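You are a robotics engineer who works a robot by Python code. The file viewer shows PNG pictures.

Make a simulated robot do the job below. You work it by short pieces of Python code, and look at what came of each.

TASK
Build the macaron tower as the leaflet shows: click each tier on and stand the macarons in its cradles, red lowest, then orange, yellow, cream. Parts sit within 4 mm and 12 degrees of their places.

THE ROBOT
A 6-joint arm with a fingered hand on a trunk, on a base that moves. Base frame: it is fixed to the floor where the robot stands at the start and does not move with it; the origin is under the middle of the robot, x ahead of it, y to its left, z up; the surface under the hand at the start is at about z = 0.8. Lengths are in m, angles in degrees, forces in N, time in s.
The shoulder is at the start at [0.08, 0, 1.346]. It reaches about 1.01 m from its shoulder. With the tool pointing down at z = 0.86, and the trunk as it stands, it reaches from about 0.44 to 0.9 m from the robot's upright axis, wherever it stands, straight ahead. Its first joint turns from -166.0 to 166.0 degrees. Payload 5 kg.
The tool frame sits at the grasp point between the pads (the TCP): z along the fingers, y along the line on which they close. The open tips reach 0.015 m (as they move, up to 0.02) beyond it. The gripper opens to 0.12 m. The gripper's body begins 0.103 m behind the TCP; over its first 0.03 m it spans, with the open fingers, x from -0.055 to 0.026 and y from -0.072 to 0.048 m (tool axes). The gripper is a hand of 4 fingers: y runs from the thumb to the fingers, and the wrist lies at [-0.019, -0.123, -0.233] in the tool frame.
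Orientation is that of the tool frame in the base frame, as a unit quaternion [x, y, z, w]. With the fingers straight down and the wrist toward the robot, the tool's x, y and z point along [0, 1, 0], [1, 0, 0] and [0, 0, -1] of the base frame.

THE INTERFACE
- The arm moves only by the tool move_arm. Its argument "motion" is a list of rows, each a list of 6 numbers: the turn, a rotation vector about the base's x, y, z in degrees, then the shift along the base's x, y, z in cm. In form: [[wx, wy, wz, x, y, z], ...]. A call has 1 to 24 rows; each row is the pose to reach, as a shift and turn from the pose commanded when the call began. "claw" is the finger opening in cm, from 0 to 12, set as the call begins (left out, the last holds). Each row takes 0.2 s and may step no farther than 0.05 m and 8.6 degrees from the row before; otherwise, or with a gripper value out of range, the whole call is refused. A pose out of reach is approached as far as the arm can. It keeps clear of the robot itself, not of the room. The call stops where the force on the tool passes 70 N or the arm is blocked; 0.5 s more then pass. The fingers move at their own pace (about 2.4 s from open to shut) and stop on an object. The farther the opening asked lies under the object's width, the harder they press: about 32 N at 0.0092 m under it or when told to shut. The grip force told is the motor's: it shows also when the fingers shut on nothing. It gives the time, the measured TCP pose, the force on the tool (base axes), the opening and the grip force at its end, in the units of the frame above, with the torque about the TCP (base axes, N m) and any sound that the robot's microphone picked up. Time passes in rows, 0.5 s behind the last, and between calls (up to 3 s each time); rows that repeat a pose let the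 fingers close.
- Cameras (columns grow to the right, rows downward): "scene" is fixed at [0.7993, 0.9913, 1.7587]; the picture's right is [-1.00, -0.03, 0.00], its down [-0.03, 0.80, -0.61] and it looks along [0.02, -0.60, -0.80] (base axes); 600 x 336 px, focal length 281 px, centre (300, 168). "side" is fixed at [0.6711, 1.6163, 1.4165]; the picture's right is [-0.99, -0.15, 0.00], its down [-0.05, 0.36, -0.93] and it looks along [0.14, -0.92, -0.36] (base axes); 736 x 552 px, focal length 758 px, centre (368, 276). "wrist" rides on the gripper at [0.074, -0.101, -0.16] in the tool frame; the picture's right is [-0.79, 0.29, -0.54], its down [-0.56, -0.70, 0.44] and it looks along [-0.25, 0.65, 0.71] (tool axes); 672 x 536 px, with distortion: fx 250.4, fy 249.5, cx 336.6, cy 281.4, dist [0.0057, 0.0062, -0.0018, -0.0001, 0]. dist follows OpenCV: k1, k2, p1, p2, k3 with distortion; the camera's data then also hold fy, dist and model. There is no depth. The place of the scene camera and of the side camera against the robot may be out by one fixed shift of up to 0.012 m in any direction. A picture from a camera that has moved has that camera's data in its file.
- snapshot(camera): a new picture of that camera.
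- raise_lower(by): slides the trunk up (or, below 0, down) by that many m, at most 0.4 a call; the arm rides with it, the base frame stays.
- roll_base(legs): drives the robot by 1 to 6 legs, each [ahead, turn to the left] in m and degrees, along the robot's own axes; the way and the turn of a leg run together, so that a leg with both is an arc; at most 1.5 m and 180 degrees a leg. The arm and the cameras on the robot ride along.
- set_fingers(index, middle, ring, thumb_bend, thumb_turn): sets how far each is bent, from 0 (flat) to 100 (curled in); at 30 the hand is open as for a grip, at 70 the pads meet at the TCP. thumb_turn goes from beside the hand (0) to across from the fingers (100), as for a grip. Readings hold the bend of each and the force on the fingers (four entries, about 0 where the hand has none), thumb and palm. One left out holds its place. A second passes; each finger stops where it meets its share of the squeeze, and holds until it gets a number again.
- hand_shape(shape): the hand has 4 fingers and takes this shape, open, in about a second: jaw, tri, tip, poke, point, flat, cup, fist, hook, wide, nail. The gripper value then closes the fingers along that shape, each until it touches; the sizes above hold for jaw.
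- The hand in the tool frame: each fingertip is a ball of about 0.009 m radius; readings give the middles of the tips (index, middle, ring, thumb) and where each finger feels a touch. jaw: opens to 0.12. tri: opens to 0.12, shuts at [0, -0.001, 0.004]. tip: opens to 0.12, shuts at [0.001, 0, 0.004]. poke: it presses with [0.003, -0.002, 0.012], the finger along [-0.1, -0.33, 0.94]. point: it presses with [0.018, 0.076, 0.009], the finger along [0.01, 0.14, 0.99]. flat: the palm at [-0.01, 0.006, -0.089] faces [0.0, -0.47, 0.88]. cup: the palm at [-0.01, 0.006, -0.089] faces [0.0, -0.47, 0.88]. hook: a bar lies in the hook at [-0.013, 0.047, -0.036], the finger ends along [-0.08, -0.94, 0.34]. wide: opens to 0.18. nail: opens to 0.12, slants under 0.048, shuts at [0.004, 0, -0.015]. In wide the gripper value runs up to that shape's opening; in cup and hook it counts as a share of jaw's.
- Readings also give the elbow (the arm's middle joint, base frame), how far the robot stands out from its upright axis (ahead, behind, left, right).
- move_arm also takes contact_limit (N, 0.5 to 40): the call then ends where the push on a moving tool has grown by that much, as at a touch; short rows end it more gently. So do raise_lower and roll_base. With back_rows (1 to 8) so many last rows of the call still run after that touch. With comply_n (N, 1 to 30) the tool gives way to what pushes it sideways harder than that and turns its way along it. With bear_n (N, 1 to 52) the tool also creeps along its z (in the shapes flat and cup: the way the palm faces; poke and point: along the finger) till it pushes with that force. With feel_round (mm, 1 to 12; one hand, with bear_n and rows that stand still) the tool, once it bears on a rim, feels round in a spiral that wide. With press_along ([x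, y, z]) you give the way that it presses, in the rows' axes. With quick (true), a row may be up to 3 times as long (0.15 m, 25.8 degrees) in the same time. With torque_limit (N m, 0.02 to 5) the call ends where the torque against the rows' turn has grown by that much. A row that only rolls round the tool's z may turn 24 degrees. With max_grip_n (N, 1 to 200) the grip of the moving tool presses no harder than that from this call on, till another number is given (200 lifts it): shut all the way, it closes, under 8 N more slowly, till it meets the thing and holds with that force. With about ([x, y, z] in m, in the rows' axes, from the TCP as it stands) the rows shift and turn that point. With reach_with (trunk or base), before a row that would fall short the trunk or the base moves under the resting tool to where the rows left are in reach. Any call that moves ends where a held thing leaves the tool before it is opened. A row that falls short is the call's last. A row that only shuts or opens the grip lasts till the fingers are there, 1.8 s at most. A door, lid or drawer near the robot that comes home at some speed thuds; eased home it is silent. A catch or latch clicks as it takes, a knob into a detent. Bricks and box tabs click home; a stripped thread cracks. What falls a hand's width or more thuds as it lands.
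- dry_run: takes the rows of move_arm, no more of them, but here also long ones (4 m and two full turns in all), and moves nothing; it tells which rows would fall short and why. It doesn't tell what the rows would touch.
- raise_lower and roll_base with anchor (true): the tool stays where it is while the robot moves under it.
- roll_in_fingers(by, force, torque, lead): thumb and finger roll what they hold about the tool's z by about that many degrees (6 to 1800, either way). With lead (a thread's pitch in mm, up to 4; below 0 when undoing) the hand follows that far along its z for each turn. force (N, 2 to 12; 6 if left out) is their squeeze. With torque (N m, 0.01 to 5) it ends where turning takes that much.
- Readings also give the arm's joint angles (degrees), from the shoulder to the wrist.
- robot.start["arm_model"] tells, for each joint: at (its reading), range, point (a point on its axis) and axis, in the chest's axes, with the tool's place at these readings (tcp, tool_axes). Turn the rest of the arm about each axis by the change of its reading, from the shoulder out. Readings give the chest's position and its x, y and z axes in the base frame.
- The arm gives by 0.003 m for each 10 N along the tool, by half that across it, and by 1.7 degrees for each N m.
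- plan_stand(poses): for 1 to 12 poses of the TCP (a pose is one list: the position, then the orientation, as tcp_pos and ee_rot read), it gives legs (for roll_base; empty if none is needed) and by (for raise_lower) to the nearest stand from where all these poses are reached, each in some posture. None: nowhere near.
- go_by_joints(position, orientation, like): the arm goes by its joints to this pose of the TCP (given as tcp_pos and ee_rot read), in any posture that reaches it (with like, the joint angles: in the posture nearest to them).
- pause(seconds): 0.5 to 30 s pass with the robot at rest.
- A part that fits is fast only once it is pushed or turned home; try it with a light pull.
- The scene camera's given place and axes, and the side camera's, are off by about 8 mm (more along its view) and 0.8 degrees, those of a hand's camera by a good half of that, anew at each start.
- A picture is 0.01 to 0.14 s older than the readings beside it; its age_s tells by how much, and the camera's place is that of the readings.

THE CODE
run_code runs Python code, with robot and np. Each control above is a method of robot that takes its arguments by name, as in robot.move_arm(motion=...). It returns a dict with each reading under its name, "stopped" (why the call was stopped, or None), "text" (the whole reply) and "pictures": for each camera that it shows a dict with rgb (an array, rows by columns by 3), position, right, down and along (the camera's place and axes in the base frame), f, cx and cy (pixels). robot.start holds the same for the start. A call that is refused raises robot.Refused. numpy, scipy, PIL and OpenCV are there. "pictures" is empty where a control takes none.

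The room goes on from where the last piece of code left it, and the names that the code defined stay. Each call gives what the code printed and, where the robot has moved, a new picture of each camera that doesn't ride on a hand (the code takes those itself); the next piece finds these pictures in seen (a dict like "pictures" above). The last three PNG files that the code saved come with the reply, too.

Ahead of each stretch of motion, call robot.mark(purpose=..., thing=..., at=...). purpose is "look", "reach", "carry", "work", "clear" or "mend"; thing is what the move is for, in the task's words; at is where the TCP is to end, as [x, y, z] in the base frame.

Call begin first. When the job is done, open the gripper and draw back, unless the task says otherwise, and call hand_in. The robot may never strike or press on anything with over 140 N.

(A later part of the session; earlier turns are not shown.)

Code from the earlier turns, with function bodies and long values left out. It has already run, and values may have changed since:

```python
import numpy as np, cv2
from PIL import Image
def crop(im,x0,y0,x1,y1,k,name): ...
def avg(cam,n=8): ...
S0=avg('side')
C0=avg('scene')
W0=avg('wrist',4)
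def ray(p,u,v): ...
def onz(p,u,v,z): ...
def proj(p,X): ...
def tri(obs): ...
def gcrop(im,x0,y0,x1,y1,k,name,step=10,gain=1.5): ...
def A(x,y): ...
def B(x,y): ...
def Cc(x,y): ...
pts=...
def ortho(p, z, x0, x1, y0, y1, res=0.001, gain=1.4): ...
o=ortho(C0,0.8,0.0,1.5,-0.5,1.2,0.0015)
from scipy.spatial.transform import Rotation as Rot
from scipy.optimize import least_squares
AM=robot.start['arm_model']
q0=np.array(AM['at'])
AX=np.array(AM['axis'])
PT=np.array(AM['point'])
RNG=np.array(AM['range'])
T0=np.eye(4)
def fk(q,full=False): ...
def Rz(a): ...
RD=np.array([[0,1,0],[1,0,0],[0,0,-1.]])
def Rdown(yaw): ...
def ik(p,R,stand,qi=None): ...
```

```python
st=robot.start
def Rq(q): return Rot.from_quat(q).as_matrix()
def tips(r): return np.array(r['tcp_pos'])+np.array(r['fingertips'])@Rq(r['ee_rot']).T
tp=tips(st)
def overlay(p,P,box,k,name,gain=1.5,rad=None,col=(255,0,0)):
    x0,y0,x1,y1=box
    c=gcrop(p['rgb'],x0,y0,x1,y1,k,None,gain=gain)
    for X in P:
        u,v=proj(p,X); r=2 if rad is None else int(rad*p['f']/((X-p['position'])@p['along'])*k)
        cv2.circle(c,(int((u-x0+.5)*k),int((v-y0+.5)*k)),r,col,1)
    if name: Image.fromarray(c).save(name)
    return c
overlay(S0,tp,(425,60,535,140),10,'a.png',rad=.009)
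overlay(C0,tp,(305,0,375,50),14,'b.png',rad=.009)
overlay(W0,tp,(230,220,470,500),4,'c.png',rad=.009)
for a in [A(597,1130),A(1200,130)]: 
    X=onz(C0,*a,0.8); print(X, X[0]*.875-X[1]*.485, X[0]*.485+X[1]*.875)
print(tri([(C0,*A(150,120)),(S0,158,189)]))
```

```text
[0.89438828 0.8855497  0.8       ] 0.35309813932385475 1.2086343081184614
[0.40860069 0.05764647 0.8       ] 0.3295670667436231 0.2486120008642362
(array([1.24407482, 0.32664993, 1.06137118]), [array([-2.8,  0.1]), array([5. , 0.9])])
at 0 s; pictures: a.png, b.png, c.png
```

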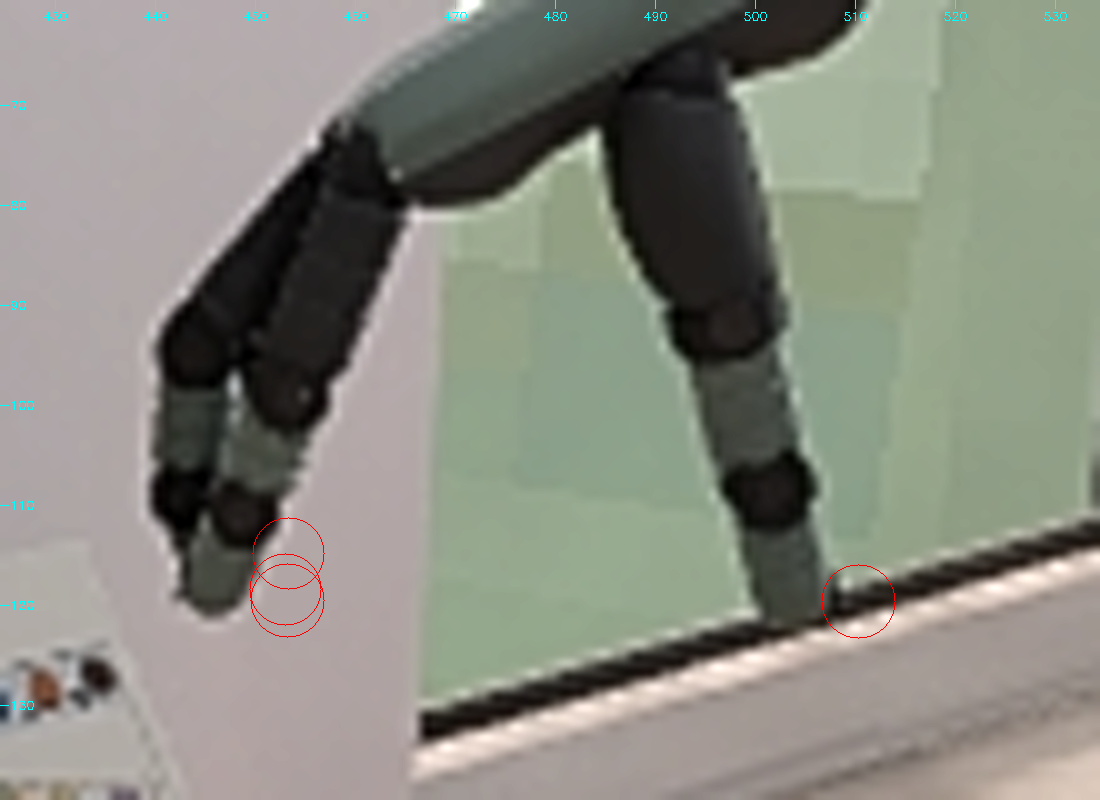

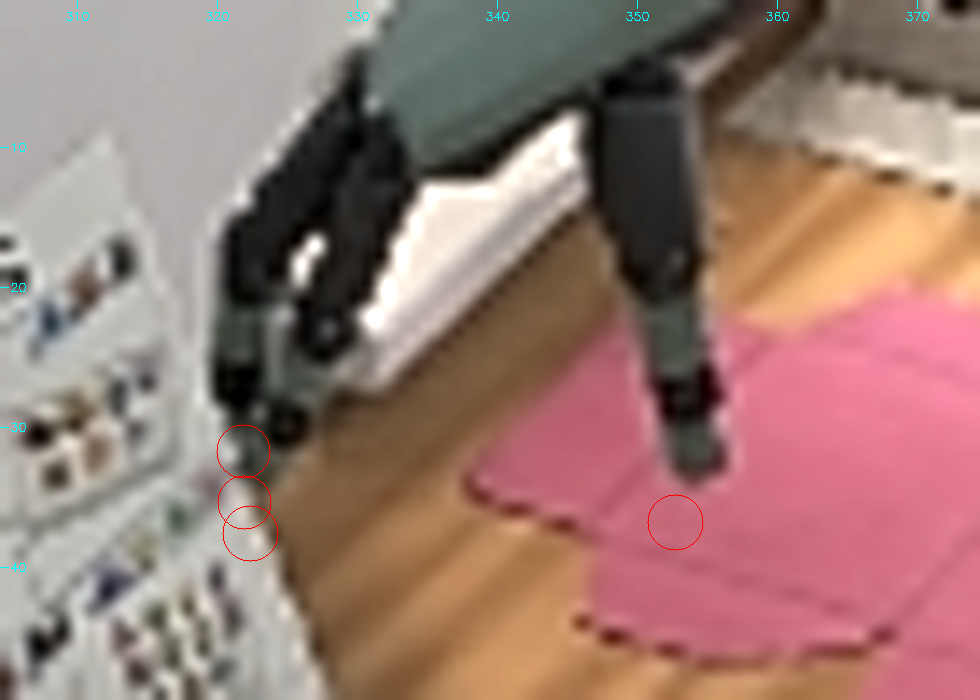

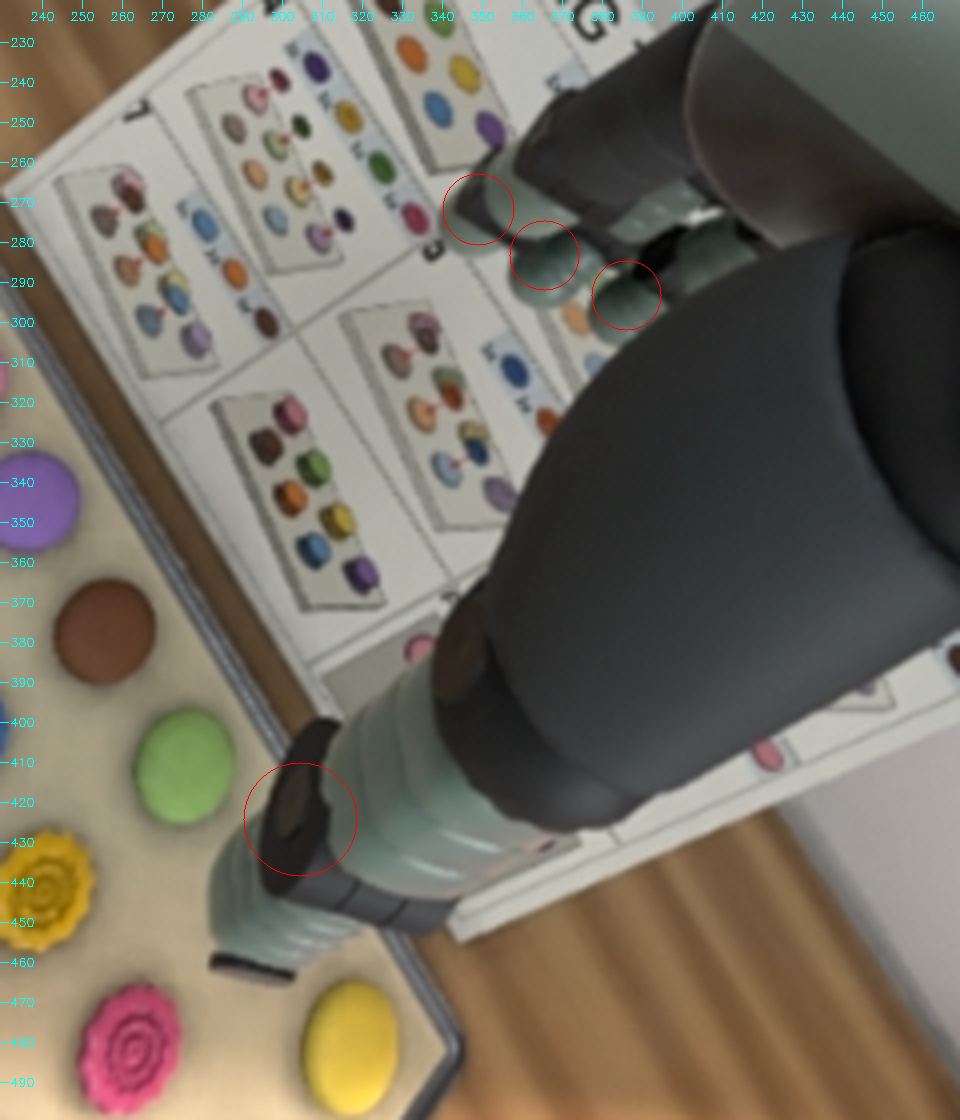

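```python
U=np.array([np.cos(np.radians(30)),-.5,0]); V=np.array([.5,np.cos(np.radians(30)),0]); Z=np.array([0,0,1.])
def show(r,keys=('stopped','time_s','tcp_pos','ee_rot','force','torque','gripper_width','gripper_force','finger forces','fingertips','joint angles','robot x, y, heading','chest position')):
    for k in keys:
        if k in r: print(k,r[k])
robot.mark(purpose='reach',thing='red macarons on the tray',at=[0.80,0.165,1.113])
r=robot.roll_base(legs=[[0,64.3],[0.792,0],[0,-94.3]])
print(r['text'])
last=r
W1=avg('wrist',4); Image.fromarray(W1['rgb']).save('a.png')
```

```text
time_s: 12.8
tcp_pos: [0.784, 0.1383, 1.1125]
ee_rot: [0.875, 0.483, 0.0, 0.0]
force: [-0.4, -1.5, -0.2]
torque: [0.01, -0.03, 0.01]
gripper_width: 0.1198
gripper_force: 0.0
shape: jaw
bend: [30.0, 30.0, 30.0, 30.0, 97.0]
finger forces: [0.0, 0.1, 0.1, 0.0, 0.0, 0.0]
fingertips: [[0.0075, 0.0673, 0.004], [-0.0138, 0.0687, 0.005], [-0.0368, 0.0692, -0.0002], [-0.0002, -0.0686, 0.0022]]
joint angles: [29.8, 45.1, 0.0, 100.8, 18.8, -111.7, -17.4]
elbow: [0.5668, 0.3838, 1.0865]
trunk travel left (down, up): [-0.625, 0.215]
robot x, y, heading: [0.3505, 0.7016, -32.1]
stands out: [0.762, 0.296, 0.338, 0.338]
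chest position: [0.3494, 0.7052, 1.3464]
chest axes: [[0.8465, -0.5324, -0.0001], [0.5324, 0.8465, 0.0], [0.0001, -0.0001, 1.0]]
at 13 s; pictures: scene, side, a.png
```

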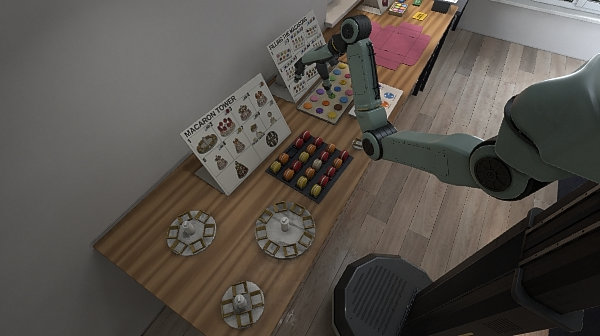

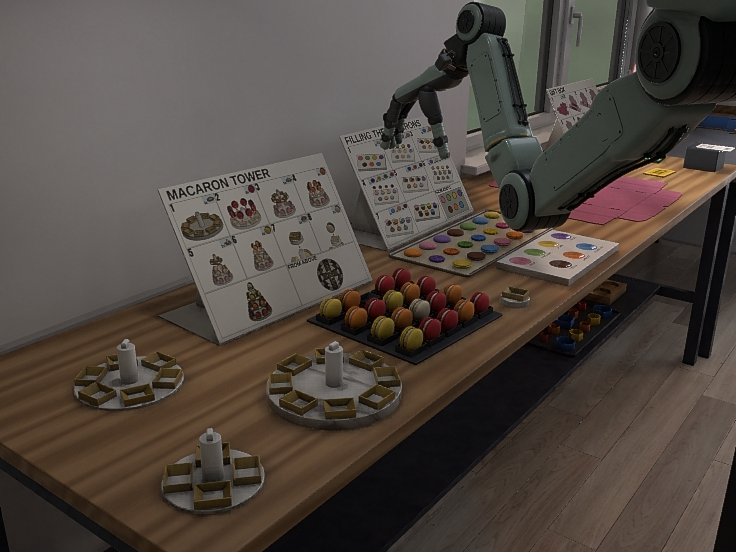

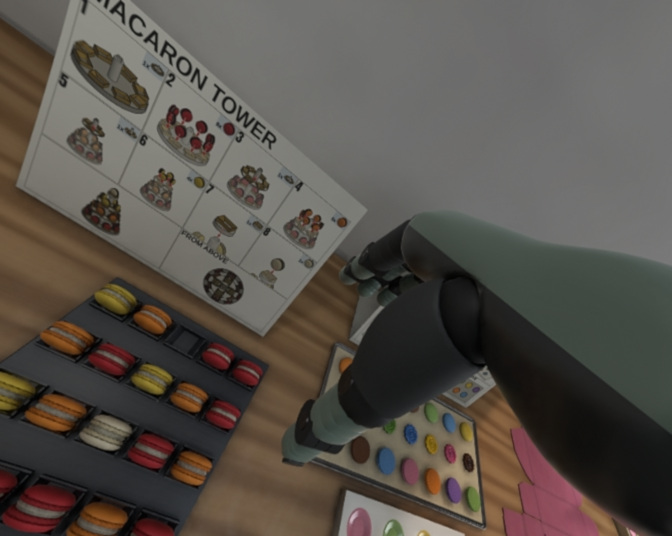

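```python
S1=avg('side'); C1=avg('scene')
def rel(p,r):
    R=Rq(r['ee_rot']); return R.T@(p['position']-r['tcp_pos']), R.T@np.array([p['right'],p['down'],p['along']]).T
print(rel(W0,st)); print(rel(W1,last))
def planeimg(p,O,a,b,wa,wb,res,gain=1.4):
    s=np.arange(0,wa,res); t=np.arange(0,wb,res)
    G=O+s[None,:,None]*a+t[:,None,None]*b
    uv=proj(p,G).astype(np.float32)
    uv[((G-p['position'])@p['along'])<0.02]=-100
    im=cv2.remap(p['rgb'],uv[...,0],uv[...,1],cv2.INTER_CUBIC)
    return np.clip(im*gain,0,255).astype(np.uint8)
TL=np.array([1.244,0.3266,1.061]);BL=np.array([1.1184,0.4088,0.7938]);BR=np.array([0.8833,0.0535,0.7989])
la=(BR-BL)/np.linalg.norm(BR-BL); lb=BL-TL; lb-=la*(lb@la); lh=np.linalg.norm(lb); lb/=lh
LO=TL-0.03*la-0.03*lb
Image.fromarray(planeimg(W1,LO,la,lb,0.5,0.37,0.00035,1.8)).save('a.png')
Image.fromarray(planeimg(S0,LO,la,lb,0.5,0.37,0.00035,1.8)).save('b.png')
def top(p,z,u0,u1,v0,v1,res=0.001,gain=1.5): return planeimg(p,U*u1+V*v1+Z*z,-V,-U,v1-v0,u1-u0,res,gain)
Image.fromarray(np.vstack([np.hstack([top(p,.805,.3,.85,0,.8) for p in ps]) for ps in ((W0,W1),(S0,C0))])).save('c.png')
```

```text
(array([ 0.0735, -0.102 , -0.1595]), array([[-0.7893, -0.5599, -0.2521],
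       [ 0.2885, -0.7006,  0.6526],
       [-0.542 ,  0.4424,  0.7145]]))
(array([ 0.07418055, -0.10119954, -0.1613    ]), array([[-0.78860428, -0.56041865, -0.25302371],
       [ 0.28842804, -0.70050389,  0.65263571],
       [-0.543     ,  0.4417    ,  0.7142    ]]))
at 13 s; pictures: a.png, b.png, c.png
```

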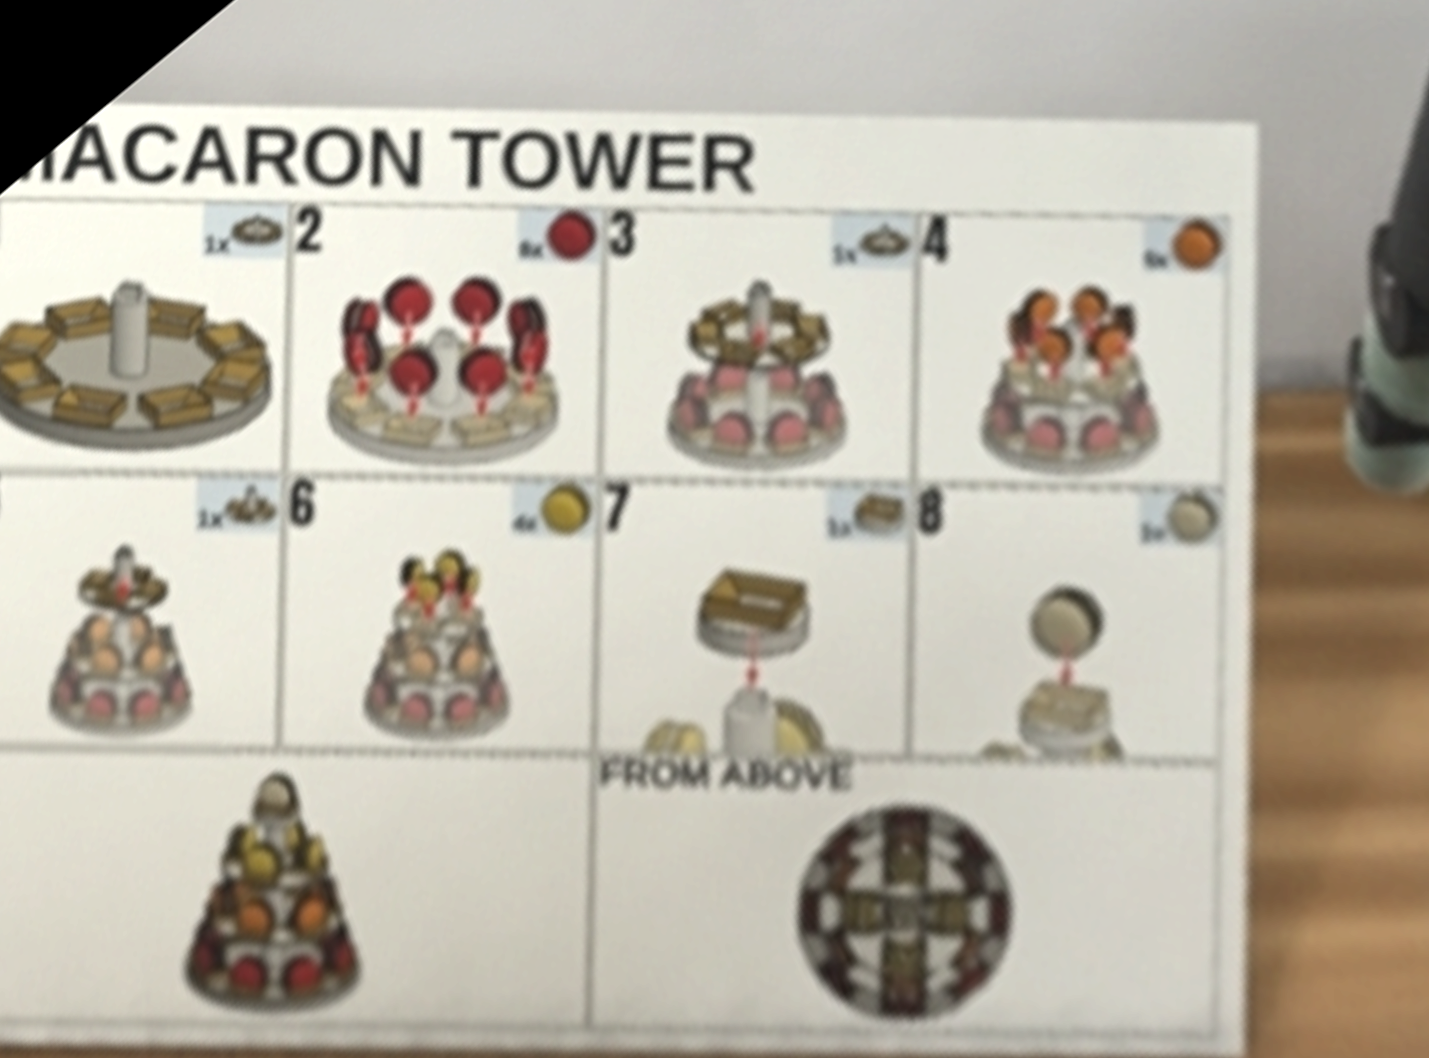

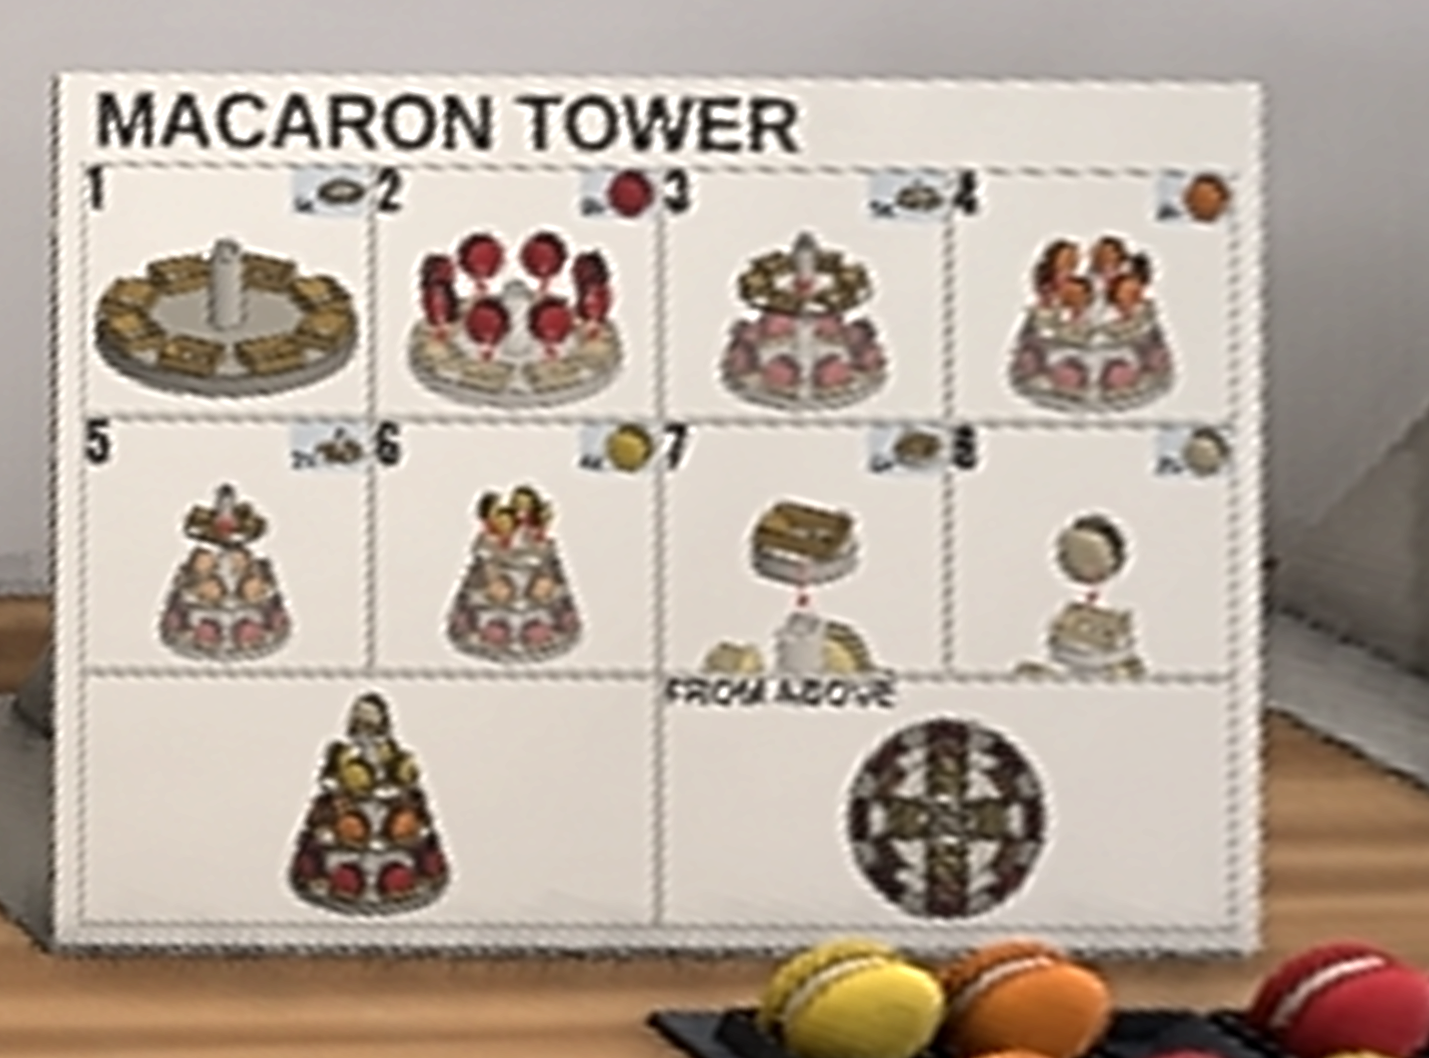

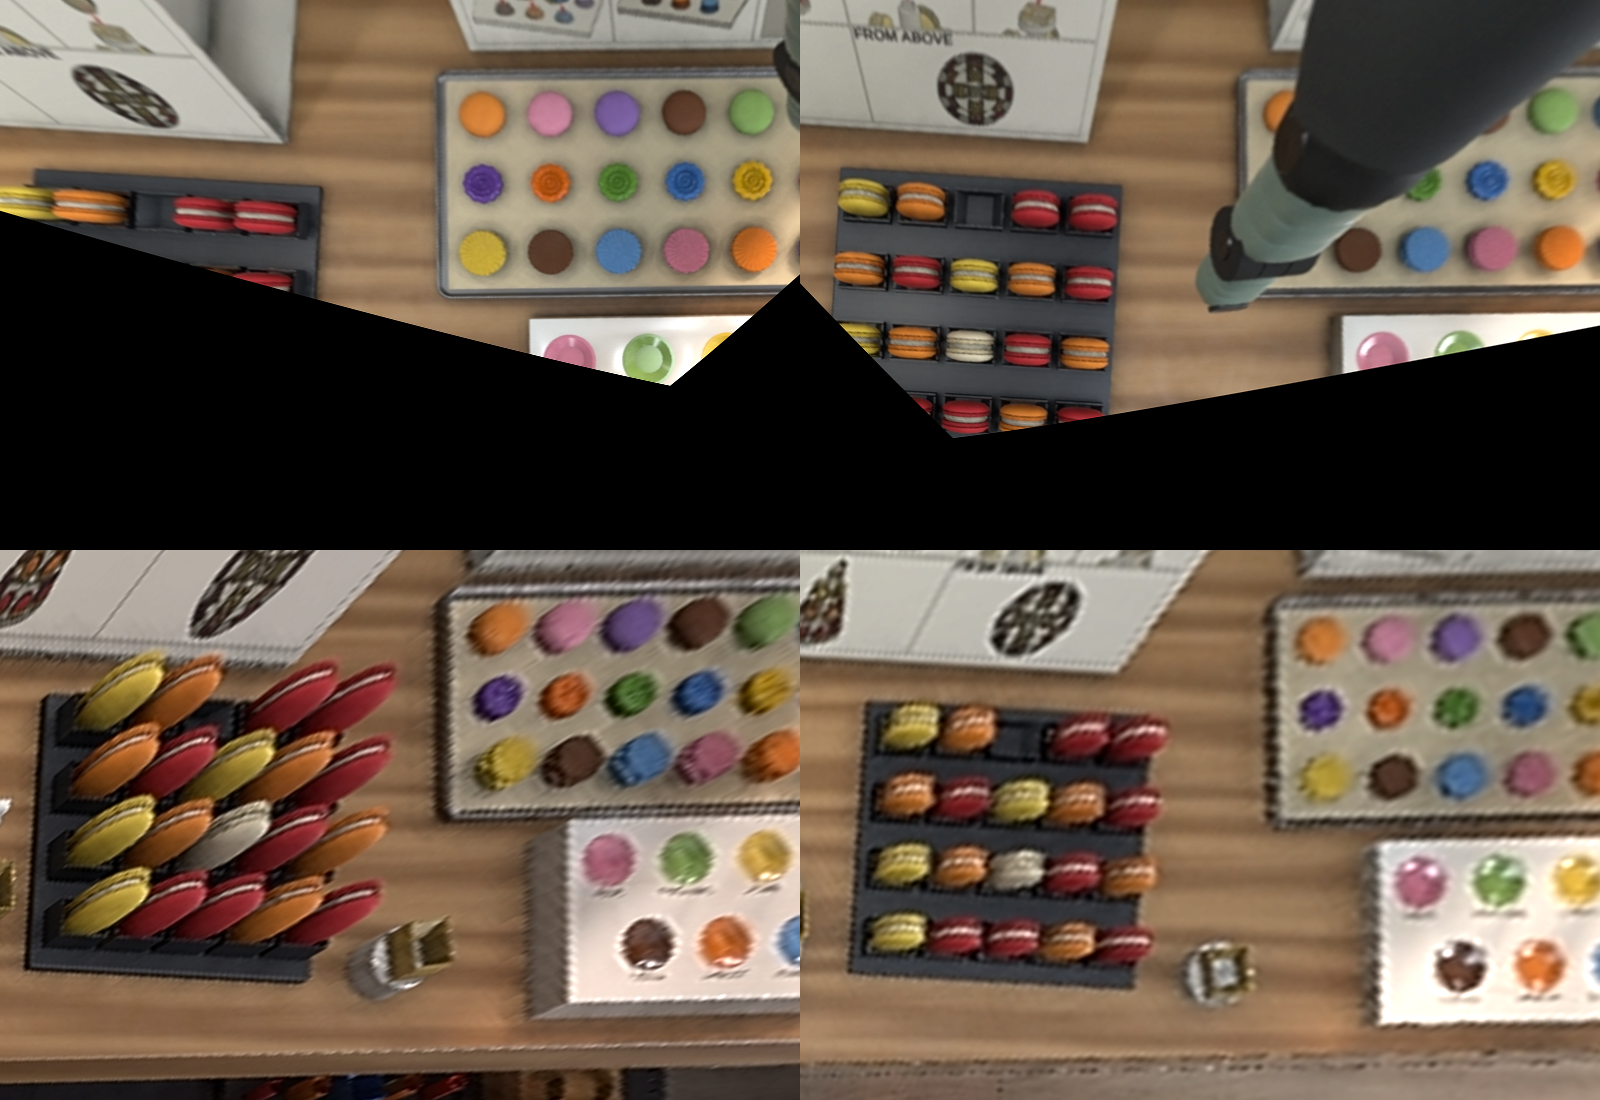

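```python
VIEWS={'S0':S0,'C0':C0,'W0':W0,'W1':W1}
CAL={'S':np.zeros(6),'C':np.zeros(6),'W':np.zeros(6)}; PV={}
def kind(p): return 'W' if 'dist' in p else ('S' if p['f']>500 else 'C')
def corr(p,c=None,pv=None):
    c=CAL[kind(p)] if c is None else c
    M=np.array([p['right'],p['down'],p['along']]).T
    Uu,_,Vt=np.linalg.svd(M); M=Uu@Vt
    q=dict(p); q['position']=p['position']+M@c[:3]; M=M@Rot.from_rotvec(c[3:]).as_matrix()
    if pv is not None:
        q['position']=q['position']+pv[:3]; M=Rot.from_rotvec(pv[3:]).as_matrix()@M
    q['right'],q['down'],q['along']=M.T
    return q
def cam(n): return corr(VIEWS[n],None,PV.get(n))
OBS={}; P3={}; PLN={}
def addtop(name,d):
    OBS[name]={n:proj(VIEWS[n],U*(.85-y/1000)+V*(.8-x/1000)+Z*.805) for n,(x,y) in d.items()}; PLN[name]=(-V,-U)
addtop('tFR',dict(W0=(321,186),W1=(322,185)))
addtop('tFL',dict(W0=(35,170),W1=(40,168),S0=(48,145),C0=(65,153)))
addtop('tNL',dict(S0=(26,418),C0=(49,422)));addtop('tNR',dict(S0=(308,432),C0=(335,438)))
addtop('lBR',dict(W0=(286,143),W1=(288,142),S0=(290,116),C0=(316,123)))
addtop('c1',dict(W0=(482,114),S0=(497,78),C0=(519,90)));addtop('c2',dict(W0=(482,253),S0=(504,212),C0=(526,227)))
addtop('c3',dict(W0=(550,251),W1=(558,249),S0=(572,210),C0=(594,227)));addtop('c4',dict(W0=(751,110),W1=(753,109),S0=(768,72)))
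addtop('c5',dict(W0=(753,248),W1=(760,247),S0=(775,204)));addtop('c6',dict(W0=(482,183),S0=(497,146),C0=(521,159)))
for i,(a,b) in enumerate([((1258,124),(1260,84)),((600,478),(661,418)),((284,473),(371,416)),((915,483),(947,421)),((592,755),(660,676))]):
    OBS['l%d'%i]={n:proj(VIEWS[n],LO+la*x*.00035+lb*y*.00035) for n,(x,y) in (('W1',a),('S0',b))}
for k in ('basepost','t2post','t3post','leafN','top'):
    OBS[k]={'C0':np.array(pts[k][0]),'S0':np.array(pts[k][1])}
OBS['lTL']={'C0':np.array(A(150,120)),'S0':np.array([158,189.])}
from scipy.sparse import lil_matrix
def BA(OBS,sig=0.5,pvs=(0.0006,0.0008),extra=None,verbose=True):
    names=[k for k in OBS if len(OBS[k])>=2]
    wv=sorted({n for k in names for n in OBS[k] if n[0]=='W'}); av=sorted({n for k in names for n in OBS[k]})
    X0=np.array([P3[k] if k in P3 else tri([(cam(n),*uv) for n,uv in OBS[k].items()])[0] for k in names])
    x0=np.r_[CAL['S'],CAL['C'],CAL['W'],np.concatenate([PV.get(n,np.zeros(6)) for n in wv]),X0.ravel()]
    o=18+6*len(wv)
    ix={n:np.array([i for i,k in enumerate(names) if n in OBS[k]]) for n in av}
    uv={n:np.array([OBS[names[i]][n] for i in ix[n]]) for n in av}
    def un(x): return {'S':x[:6],'C':x[6:12],'W':x[12:18]},{n:x[18+6*i:24+6*i] for i,n in enumerate(wv)},x[o:].reshape(-1,3)
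    def f(x):
        c,pv,X=un(x); res=[]
        for n in av: res.append(((proj(corr(VIEWS[n],c[n[0]],pv.get(n)),X[ix[n]])-uv[n])/sig).ravel())
        res+= [c['S']/np.r_[[.012]*3,[.012]*3],c['C']/np.r_[[.012]*3,[.012]*3],c['W']/np.r_[[.004]*3,[.007]*3]]
        res+= [pv[n]/np.r_[[pvs[0]]*3,[pvs[1]]*3] for n in wv]
        return np.concatenate(res)
    m=len(f(x0)); Sp=lil_matrix((m,len(x0)),dtype=int); row=0
    for n in av:
        k0={'S':0,'C':6,'W':12}[n[0]]
        for i in ix[n]:
            Sp[row:row+2,k0:k0+6]=1; Sp[row:row+2,o+3*i:o+3*i+3]=1
            if n in wv: j=18+6*wv.index(n); Sp[row:row+2,j:j+6]=1
            row+=2
    for j in range(o): Sp[row+j,j]=1
    from scipy.optimize._numdiff import approx_derivative,group_columns
    Sp=Sp.tocsr(); g=group_columns(Sp); x=x0.copy()
    for it in range(12):
        r=f(x); J=approx_derivative(f,x,method='2-point',abs_step=1e-7,sparsity=(Sp,g)).tocsr()
        w=np.ones(m); w[:row]=1/(1+(r[:row]/2)**2) if it>2 else 1/np.sqrt(1+(r[:row]/2)**2)
        H=(J.T@J.multiply(w[:,None])).toarray()+1e-3*np.eye(len(x)); x=x-np.linalg.solve(H,J.T@(w*r))
    c,pv,X=un(x); CAL.update(c); PV.update(pv); P3.update(dict(zip(names,X)))
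    sd=np.sqrt(np.diag(np.linalg.inv(H)))
    if verbose:
        for n in av:
            e=np.linalg.norm(proj(cam(n),X[ix[n]])-uv[n],axis=1); print(n,len(e),'med %.2f max %.2f'%(np.median(e),e.max()), (np.r_[pv[n][:3]*1000,np.degrees(pv[n][3:])].round(2) if n in pv else ''))
        for i,k in enumerate('SCW'): print(k,(c[k][:3]*1000).round(1),np.degrees(c[k][3:]).round(2),'sd',(sd[6*i:6*i+3]*1000).round(1),np.degrees(sd[6*i+3:6*i+6]).round(2))
BA(OBS,sig=0.8)
for k,X in P3.items(): print(k,X.round(4),round(X@U,4),round(X@V,4))
```

```text
C0 14 med 0.15 max 0.46 
S0 21 med 0.07 max 1.08 
W0 9 med 0.10 max 0.30 [ 0.05  0.04  0.05  0.   -0.   -0.  ]
W1 11 med 0.08 max 0.50 [-0.05 -0.07 -0.06 -0.    0.    0.  ]
S [ 2.1 -1.8 -5.7] [-0.08  0.59  0.31] sd [7.7 9.  8.4] [0.33 0.25 0.45]
C [ 0.2  4.  -4. ] [-0.63 -0.    0.25] sd [8.1 9.  6.8] [0.4  0.38 0.4 ]
W [ 1.7 -0.4  2.3] [ 0.16  0.24 -0.15] sd [3.3 3.5 3.5] [0.26 0.28 0.25]
tFR [0.8162 0.0775 0.8086] 0.668 0.4752
tFL [0.9678 0.3113 0.8121] 0.6825 0.7534
tNL [0.7459 0.4562 0.8058] 0.4179 0.768
tNR [0.5898 0.2207 0.8055] 0.4004 0.4861
lBR [0.8697 0.0858 0.8099] 0.7103 0.5091
c1 [ 0.7962 -0.0972  0.8141] 0.7381 0.3139
c2 [ 0.6775 -0.0301  0.8164] 0.6018 0.3127
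c3 [ 0.6458 -0.0886  0.8164] 0.6036 0.2462
c4 [ 0.6678 -0.3279  0.814 ] 0.7423 0.0499
c5 [ 0.5495 -0.2614  0.8169] 0.6066 0.0484
c6 [ 0.7376 -0.0635  0.814 ] 0.6706 0.3138
l0 [0.9921 0.0056 1.0726] 0.8564 0.5009
l1 [1.0597 0.2122 0.9713] 0.8116 0.7136
l2 [1.1155 0.2963 0.9715] 0.818 0.8143
l3 [1.0046 0.1278 0.9703] 0.8061 0.613
l4 [1.0235 0.2371 0.8944] 0.7678 0.7171
basepost [0.8672 0.5692 0.8839] 0.4664 0.9266
t2post [1.2015 0.5914 0.8773] 0.7449 1.113
t3post [0.9854 0.8171 0.8711] 0.4449 1.2003
leafN [1.1033 0.4339 0.8089] 0.7385 0.9274
top [0.5654 0.1551 0.8281] 0.4121 0.417
lTL [1.2236 0.3535 1.0729] 0.8829 0.918
at 13 s; pictures: none, as the robot has not moved
```

```python
S=cam('S0');C=cam('C0')
def ringfit(cr,n,c0,z):
    P=np.array([[onz(S,*p,z)[:2] for p in c] for c in cr]); cen=P.mean(1)
    def f(x):
        ang=np.arctan2(*(cen-x[:2]).T[::-1]); k=np.round((ang-x[2])/(2*np.pi/n)); a=x[2]+k*2*np.pi/n; out=[]
        for Q,t in zip(P,a):
            e=np.array([np.cos(t),np.sin(t)]); g=np.array([-e[1],e[0]]); d=Q-x[:2]-x[3]*e
            out+=[abs(d@e)-x[4]/2,abs(d@g)-x[5]/2]
        return np.concatenate(out)
    a0=np.arctan2(*(cen[0]-c0[:2])[::-1])
    r=least_squares(f,[*c0[:2],a0,.06,.03,.045]); x=r.x
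    print('c',x[:2].round(4),'yaw %.1f R %.4f W %.4f L %.4f rms %.4f'%(np.degrees(x[2]),*x[3:],r.fun.std())); return x
cb=[[(343,722),(496,714),(505,775),(349,783)],[(122,725),(200,674),(313,717),(236,768)],[(72,592),(183,588),(187,658),(72,665)],[(111,545),(205,492),(284,527),(190,574)],[(471,515),(540,476),(644,509),(580,548)],[(591,560),(706,557),(723,624),(607,629)],[(520,702),(612,649),(700,684),(614,738)]]
for z in (.83,.835,.84): ringfit([[B(*p) for p in c] for c in cb],8,P3['basepost'],z)
c2=[[(302,329),(447,293),(473,342),(324,378)],[(91,334),(181,283),(282,325),(189,372)],[(72,272),(131,206),(237,208),(183,276)],[(406,175),(487,135),(579,165),(499,206)],[(459,283),(504,213),(613,220),(572,290)]]
for z in (.82,.825): ringfit([[Cc(*p) for p in c] for c in c2],6,P3['t2post'],z)
c3=[[(669,794),(853,775),(857,858),(668,881)],[(525,700),(663,688),(660,793),(513,806)],[(863,663),(998,651),(1005,751),(866,762)]]
for z in (.82,.825): ringfit([[Cc(*p) for p in c] for c in c3],4,P3['t3post'],z)
def dep(X): return (X-S['position'])@S['along']/S['f']/5
print('post dia',90*dep(P3['basepost']),91*dep(P3['t2post']),111*dep(P3['t3post']))
for nm,f,a,b,k in [('base',B,(381,462),(409,440),'basepost'),('t2',Cc,(318,92),(337,76),'t2post'),('t3',Cc,(749,542),(749,518),'t3post')]:
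    d=onz(S,*f(*a),P3[k][2]+.007)-onz(S,*f(*b),P3[k][2]+.007); print(nm,'key',np.degrees(np.arctan2(d[1],d[0])),np.linalg.norm(d))
for k in ('y1','y2','r','r2'):
    X,e=tri([(C,*pts[k][0]),(S,*pts[k][1])]);print(k,X.round(4),e)
Image.fromarray(top(cam('W1'),.835,.4,.72,.45,.8,.0003,1.8)).save('a.png')
gcrop(S0['rgb'],490,275,545,320,20,'b.png',step=5)
gcrop(S0['rgb'],315,332,355,362,25,'c.png',step=5)
```

```text
c [0.8692 0.5617] yaw 105.3 R 0.0859 W 0.0362 L 0.0451 rms 0.0013
c [0.8675 0.5706] yaw 105.3 R 0.0851 W 0.0359 L 0.0447 rms 0.0013
c [0.8658 0.5796] yaw 105.3 R 0.0844 W 0.0356 L 0.0443 rms 0.0013
c [1.2085 0.5793] yaw 124.8 R 0.0643 W 0.0362 L 0.0461 rms 0.0011
c [1.204 0.588] yaw 124.8 R 0.0637 W 0.0359 L 0.0457 rms 0.0011
c [0.987  0.8147] yaw 108.5 R 0.0442 W 0.0359 L 0.0461 rms 0.0007
c [0.9844 0.8214] yaw 108.5 R 0.0438 W 0.0356 L 0.0457 rms 0.0007
post dia 0.02825345059023253 0.02914807298654432 0.02871635379510986
base key 70.02922405329468 0.017425004502145708
t2 key 85.02589938977663 0.01188218494439893
t3 key 108.81811649063425 0.011505420052159553
y1 [0.7575 0.4135 0.8341] [array([ 0.1, -0. ]), array([-0.2,  0. ])]
y2 [0.9222 0.303  0.8349] [array([-0.,  0.]), array([ 0.1, -0. ])]
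r [0.6377 0.2304 0.8336] [array([ 0.1, -0. ]), array([-0.1,  0. ])]
r2 [0.8026 0.1218 0.8348] [array([-0.,  0.]), array([ 0.1, -0. ])]
at 13 s; pictures: a.png, b.png, c.png
```

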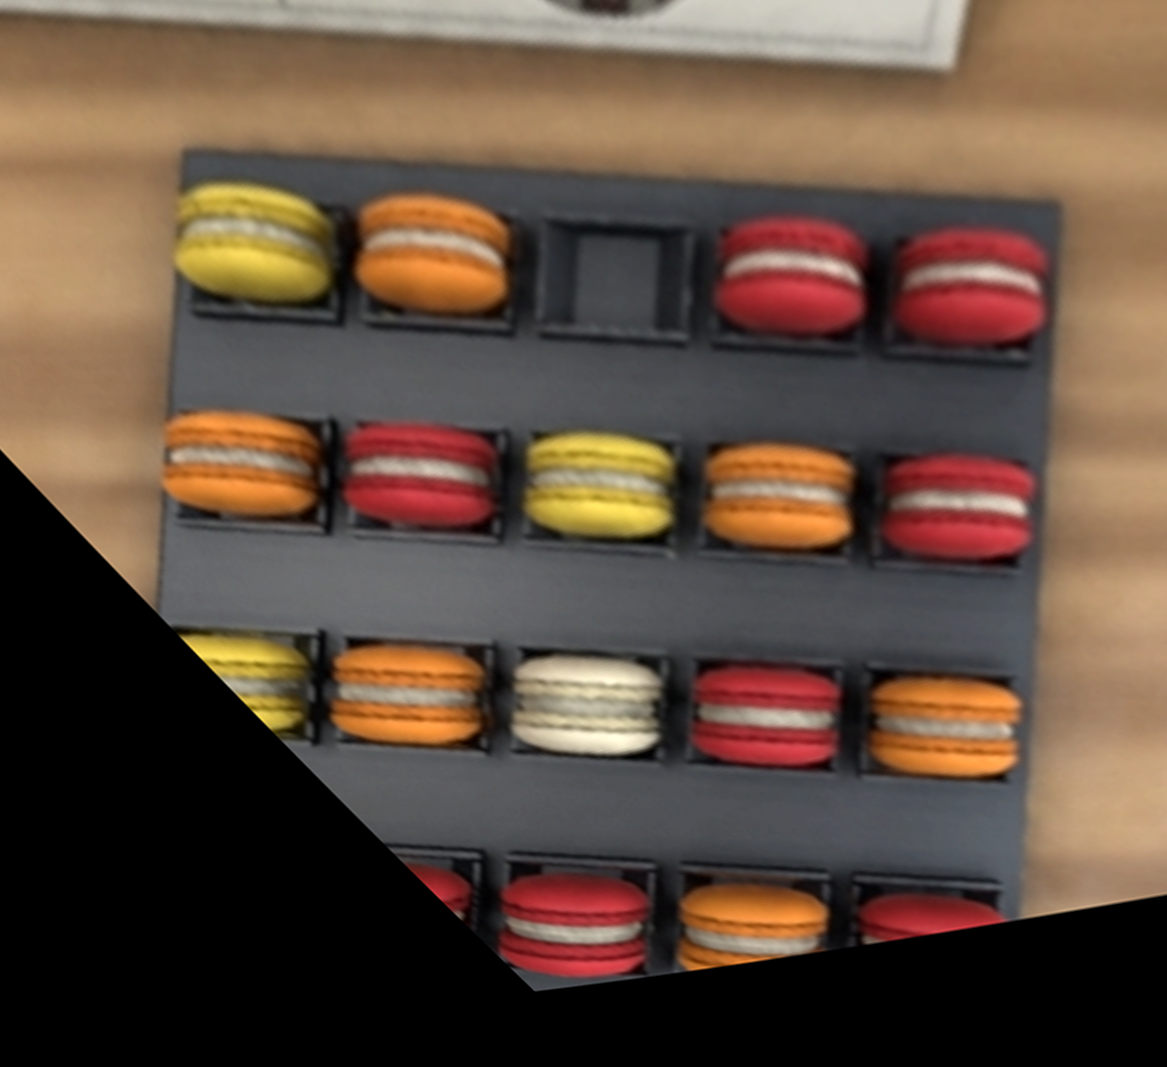

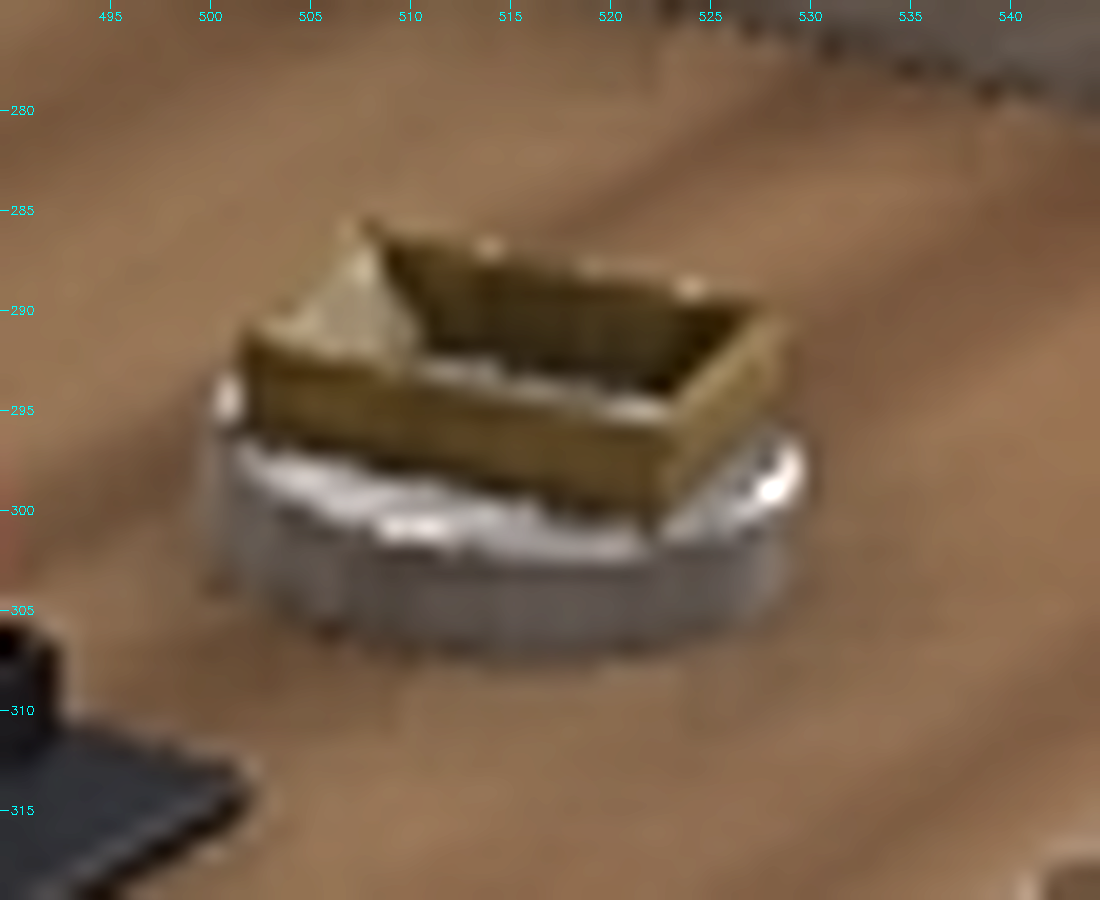

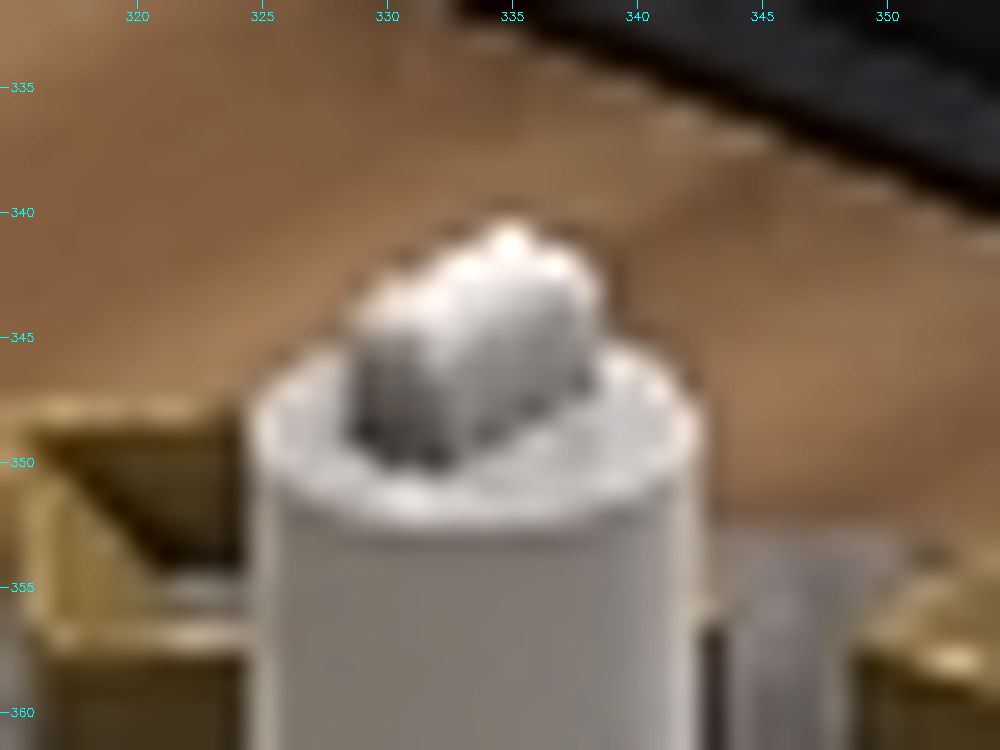

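```python
W=cam('W1')
def tp_(x,y): return U*(.72-y*.0003)+V*(.8-x*.0003)+Z*.835
obs={(3,0):(255,243),(3,1):(435,254),(3,3):(791,277),(3,4):(970,287),(2,0):(243,464),(2,1):(421,476),(2,2):(600,486),(2,3):(778,497),(2,4):(958,508),(1,1):(409,695),(1,2):(587,706),(1,3):(767,717),(1,4):(945,727),(0,2):(574,926)}
Am=np.array([[1,i,j] for i,j in obs]); Bm=np.array([tp_(*v) for v in obs.values()])
G=np.linalg.lstsq(Am,Bm,rcond=None)[0]; print(G.round(4),np.abs(Am@G-Bm).max(), np.degrees(np.arctan2(G[1,1],G[1,0])),np.degrees(np.arctan2(G[2,1],G[2,0])),np.linalg.norm(G[1]),np.linalg.norm(G[2]))
LAY=['YRROR','YOCRO','ORYOR','YO-RR']
def mac(i,j): return G[0]+i*G[1]+j*G[2]
STAND=[0.350,0.703,-32.17]
def e_(a): return np.array([np.cos(np.radians(a)),np.sin(np.radians(a)),0])
TC=np.array([0.8675,0.5703,0])
for zc in (1.345,1.38,1.42,1.46):
    bad=[];q4=[];q6=[]
    P=[(mac(i,j),-33.4) for i in range(4) for j in range(5) if LAY[i][j] in 'RO']+[(TC+.085*e_(15.3+45*k)+Z*.845,(15.3+45*k+101)%180-101) for k in range(8)]
    for p,y in P:
        for dz in (0,.08):
            q,e=ik(p+Z*dz,Rdown(y),STAND+[zc]); q4.append(q[3]); q6.append(q[5])
            if e>2e-3: bad.append((p.round(2),y,dz))
    print(zc,'q4',np.round([min(q4),max(q4)]),'q6',np.round([min(q6),max(q6)]),bad)
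```

```text
[[ 0.756   0.412   0.835 ]
 [ 0.0553 -0.0363  0.    ]
 [-0.0296 -0.0448 -0.    ]] 0.00033179664851279433 -33.30387185727684 -123.49820540552744 0.06617550593842784 0.05371099870329144
1.345 q4 [ 80. 142.] q6 [-115.  -75.] [(array([0.85, 0.65, 0.84]), -74.69999999999999, 0.08), (array([0.83, 0.5 , 0.84]), 60.30000000000001, 0), (array([0.83, 0.5 , 0.84]), 60.30000000000001, 0.08)]
1.38 q4 [ 76. 139.] q6 [-115.  -69.] [(array([0.85, 0.65, 0.84]), -74.69999999999999, 0.08), (array([0.83, 0.5 , 0.84]), 60.30000000000001, 0.08)]
1.42 q4 [ 70. 134.] q6 [-115.  -63.] [(array([0.83, 0.5 , 0.84]), 60.30000000000001, 0.08)]
1.46 q4 [ 62. 129.] q6 [-111.  -57.] []
at 13 s; pictures: none, as the robot has not moved
```

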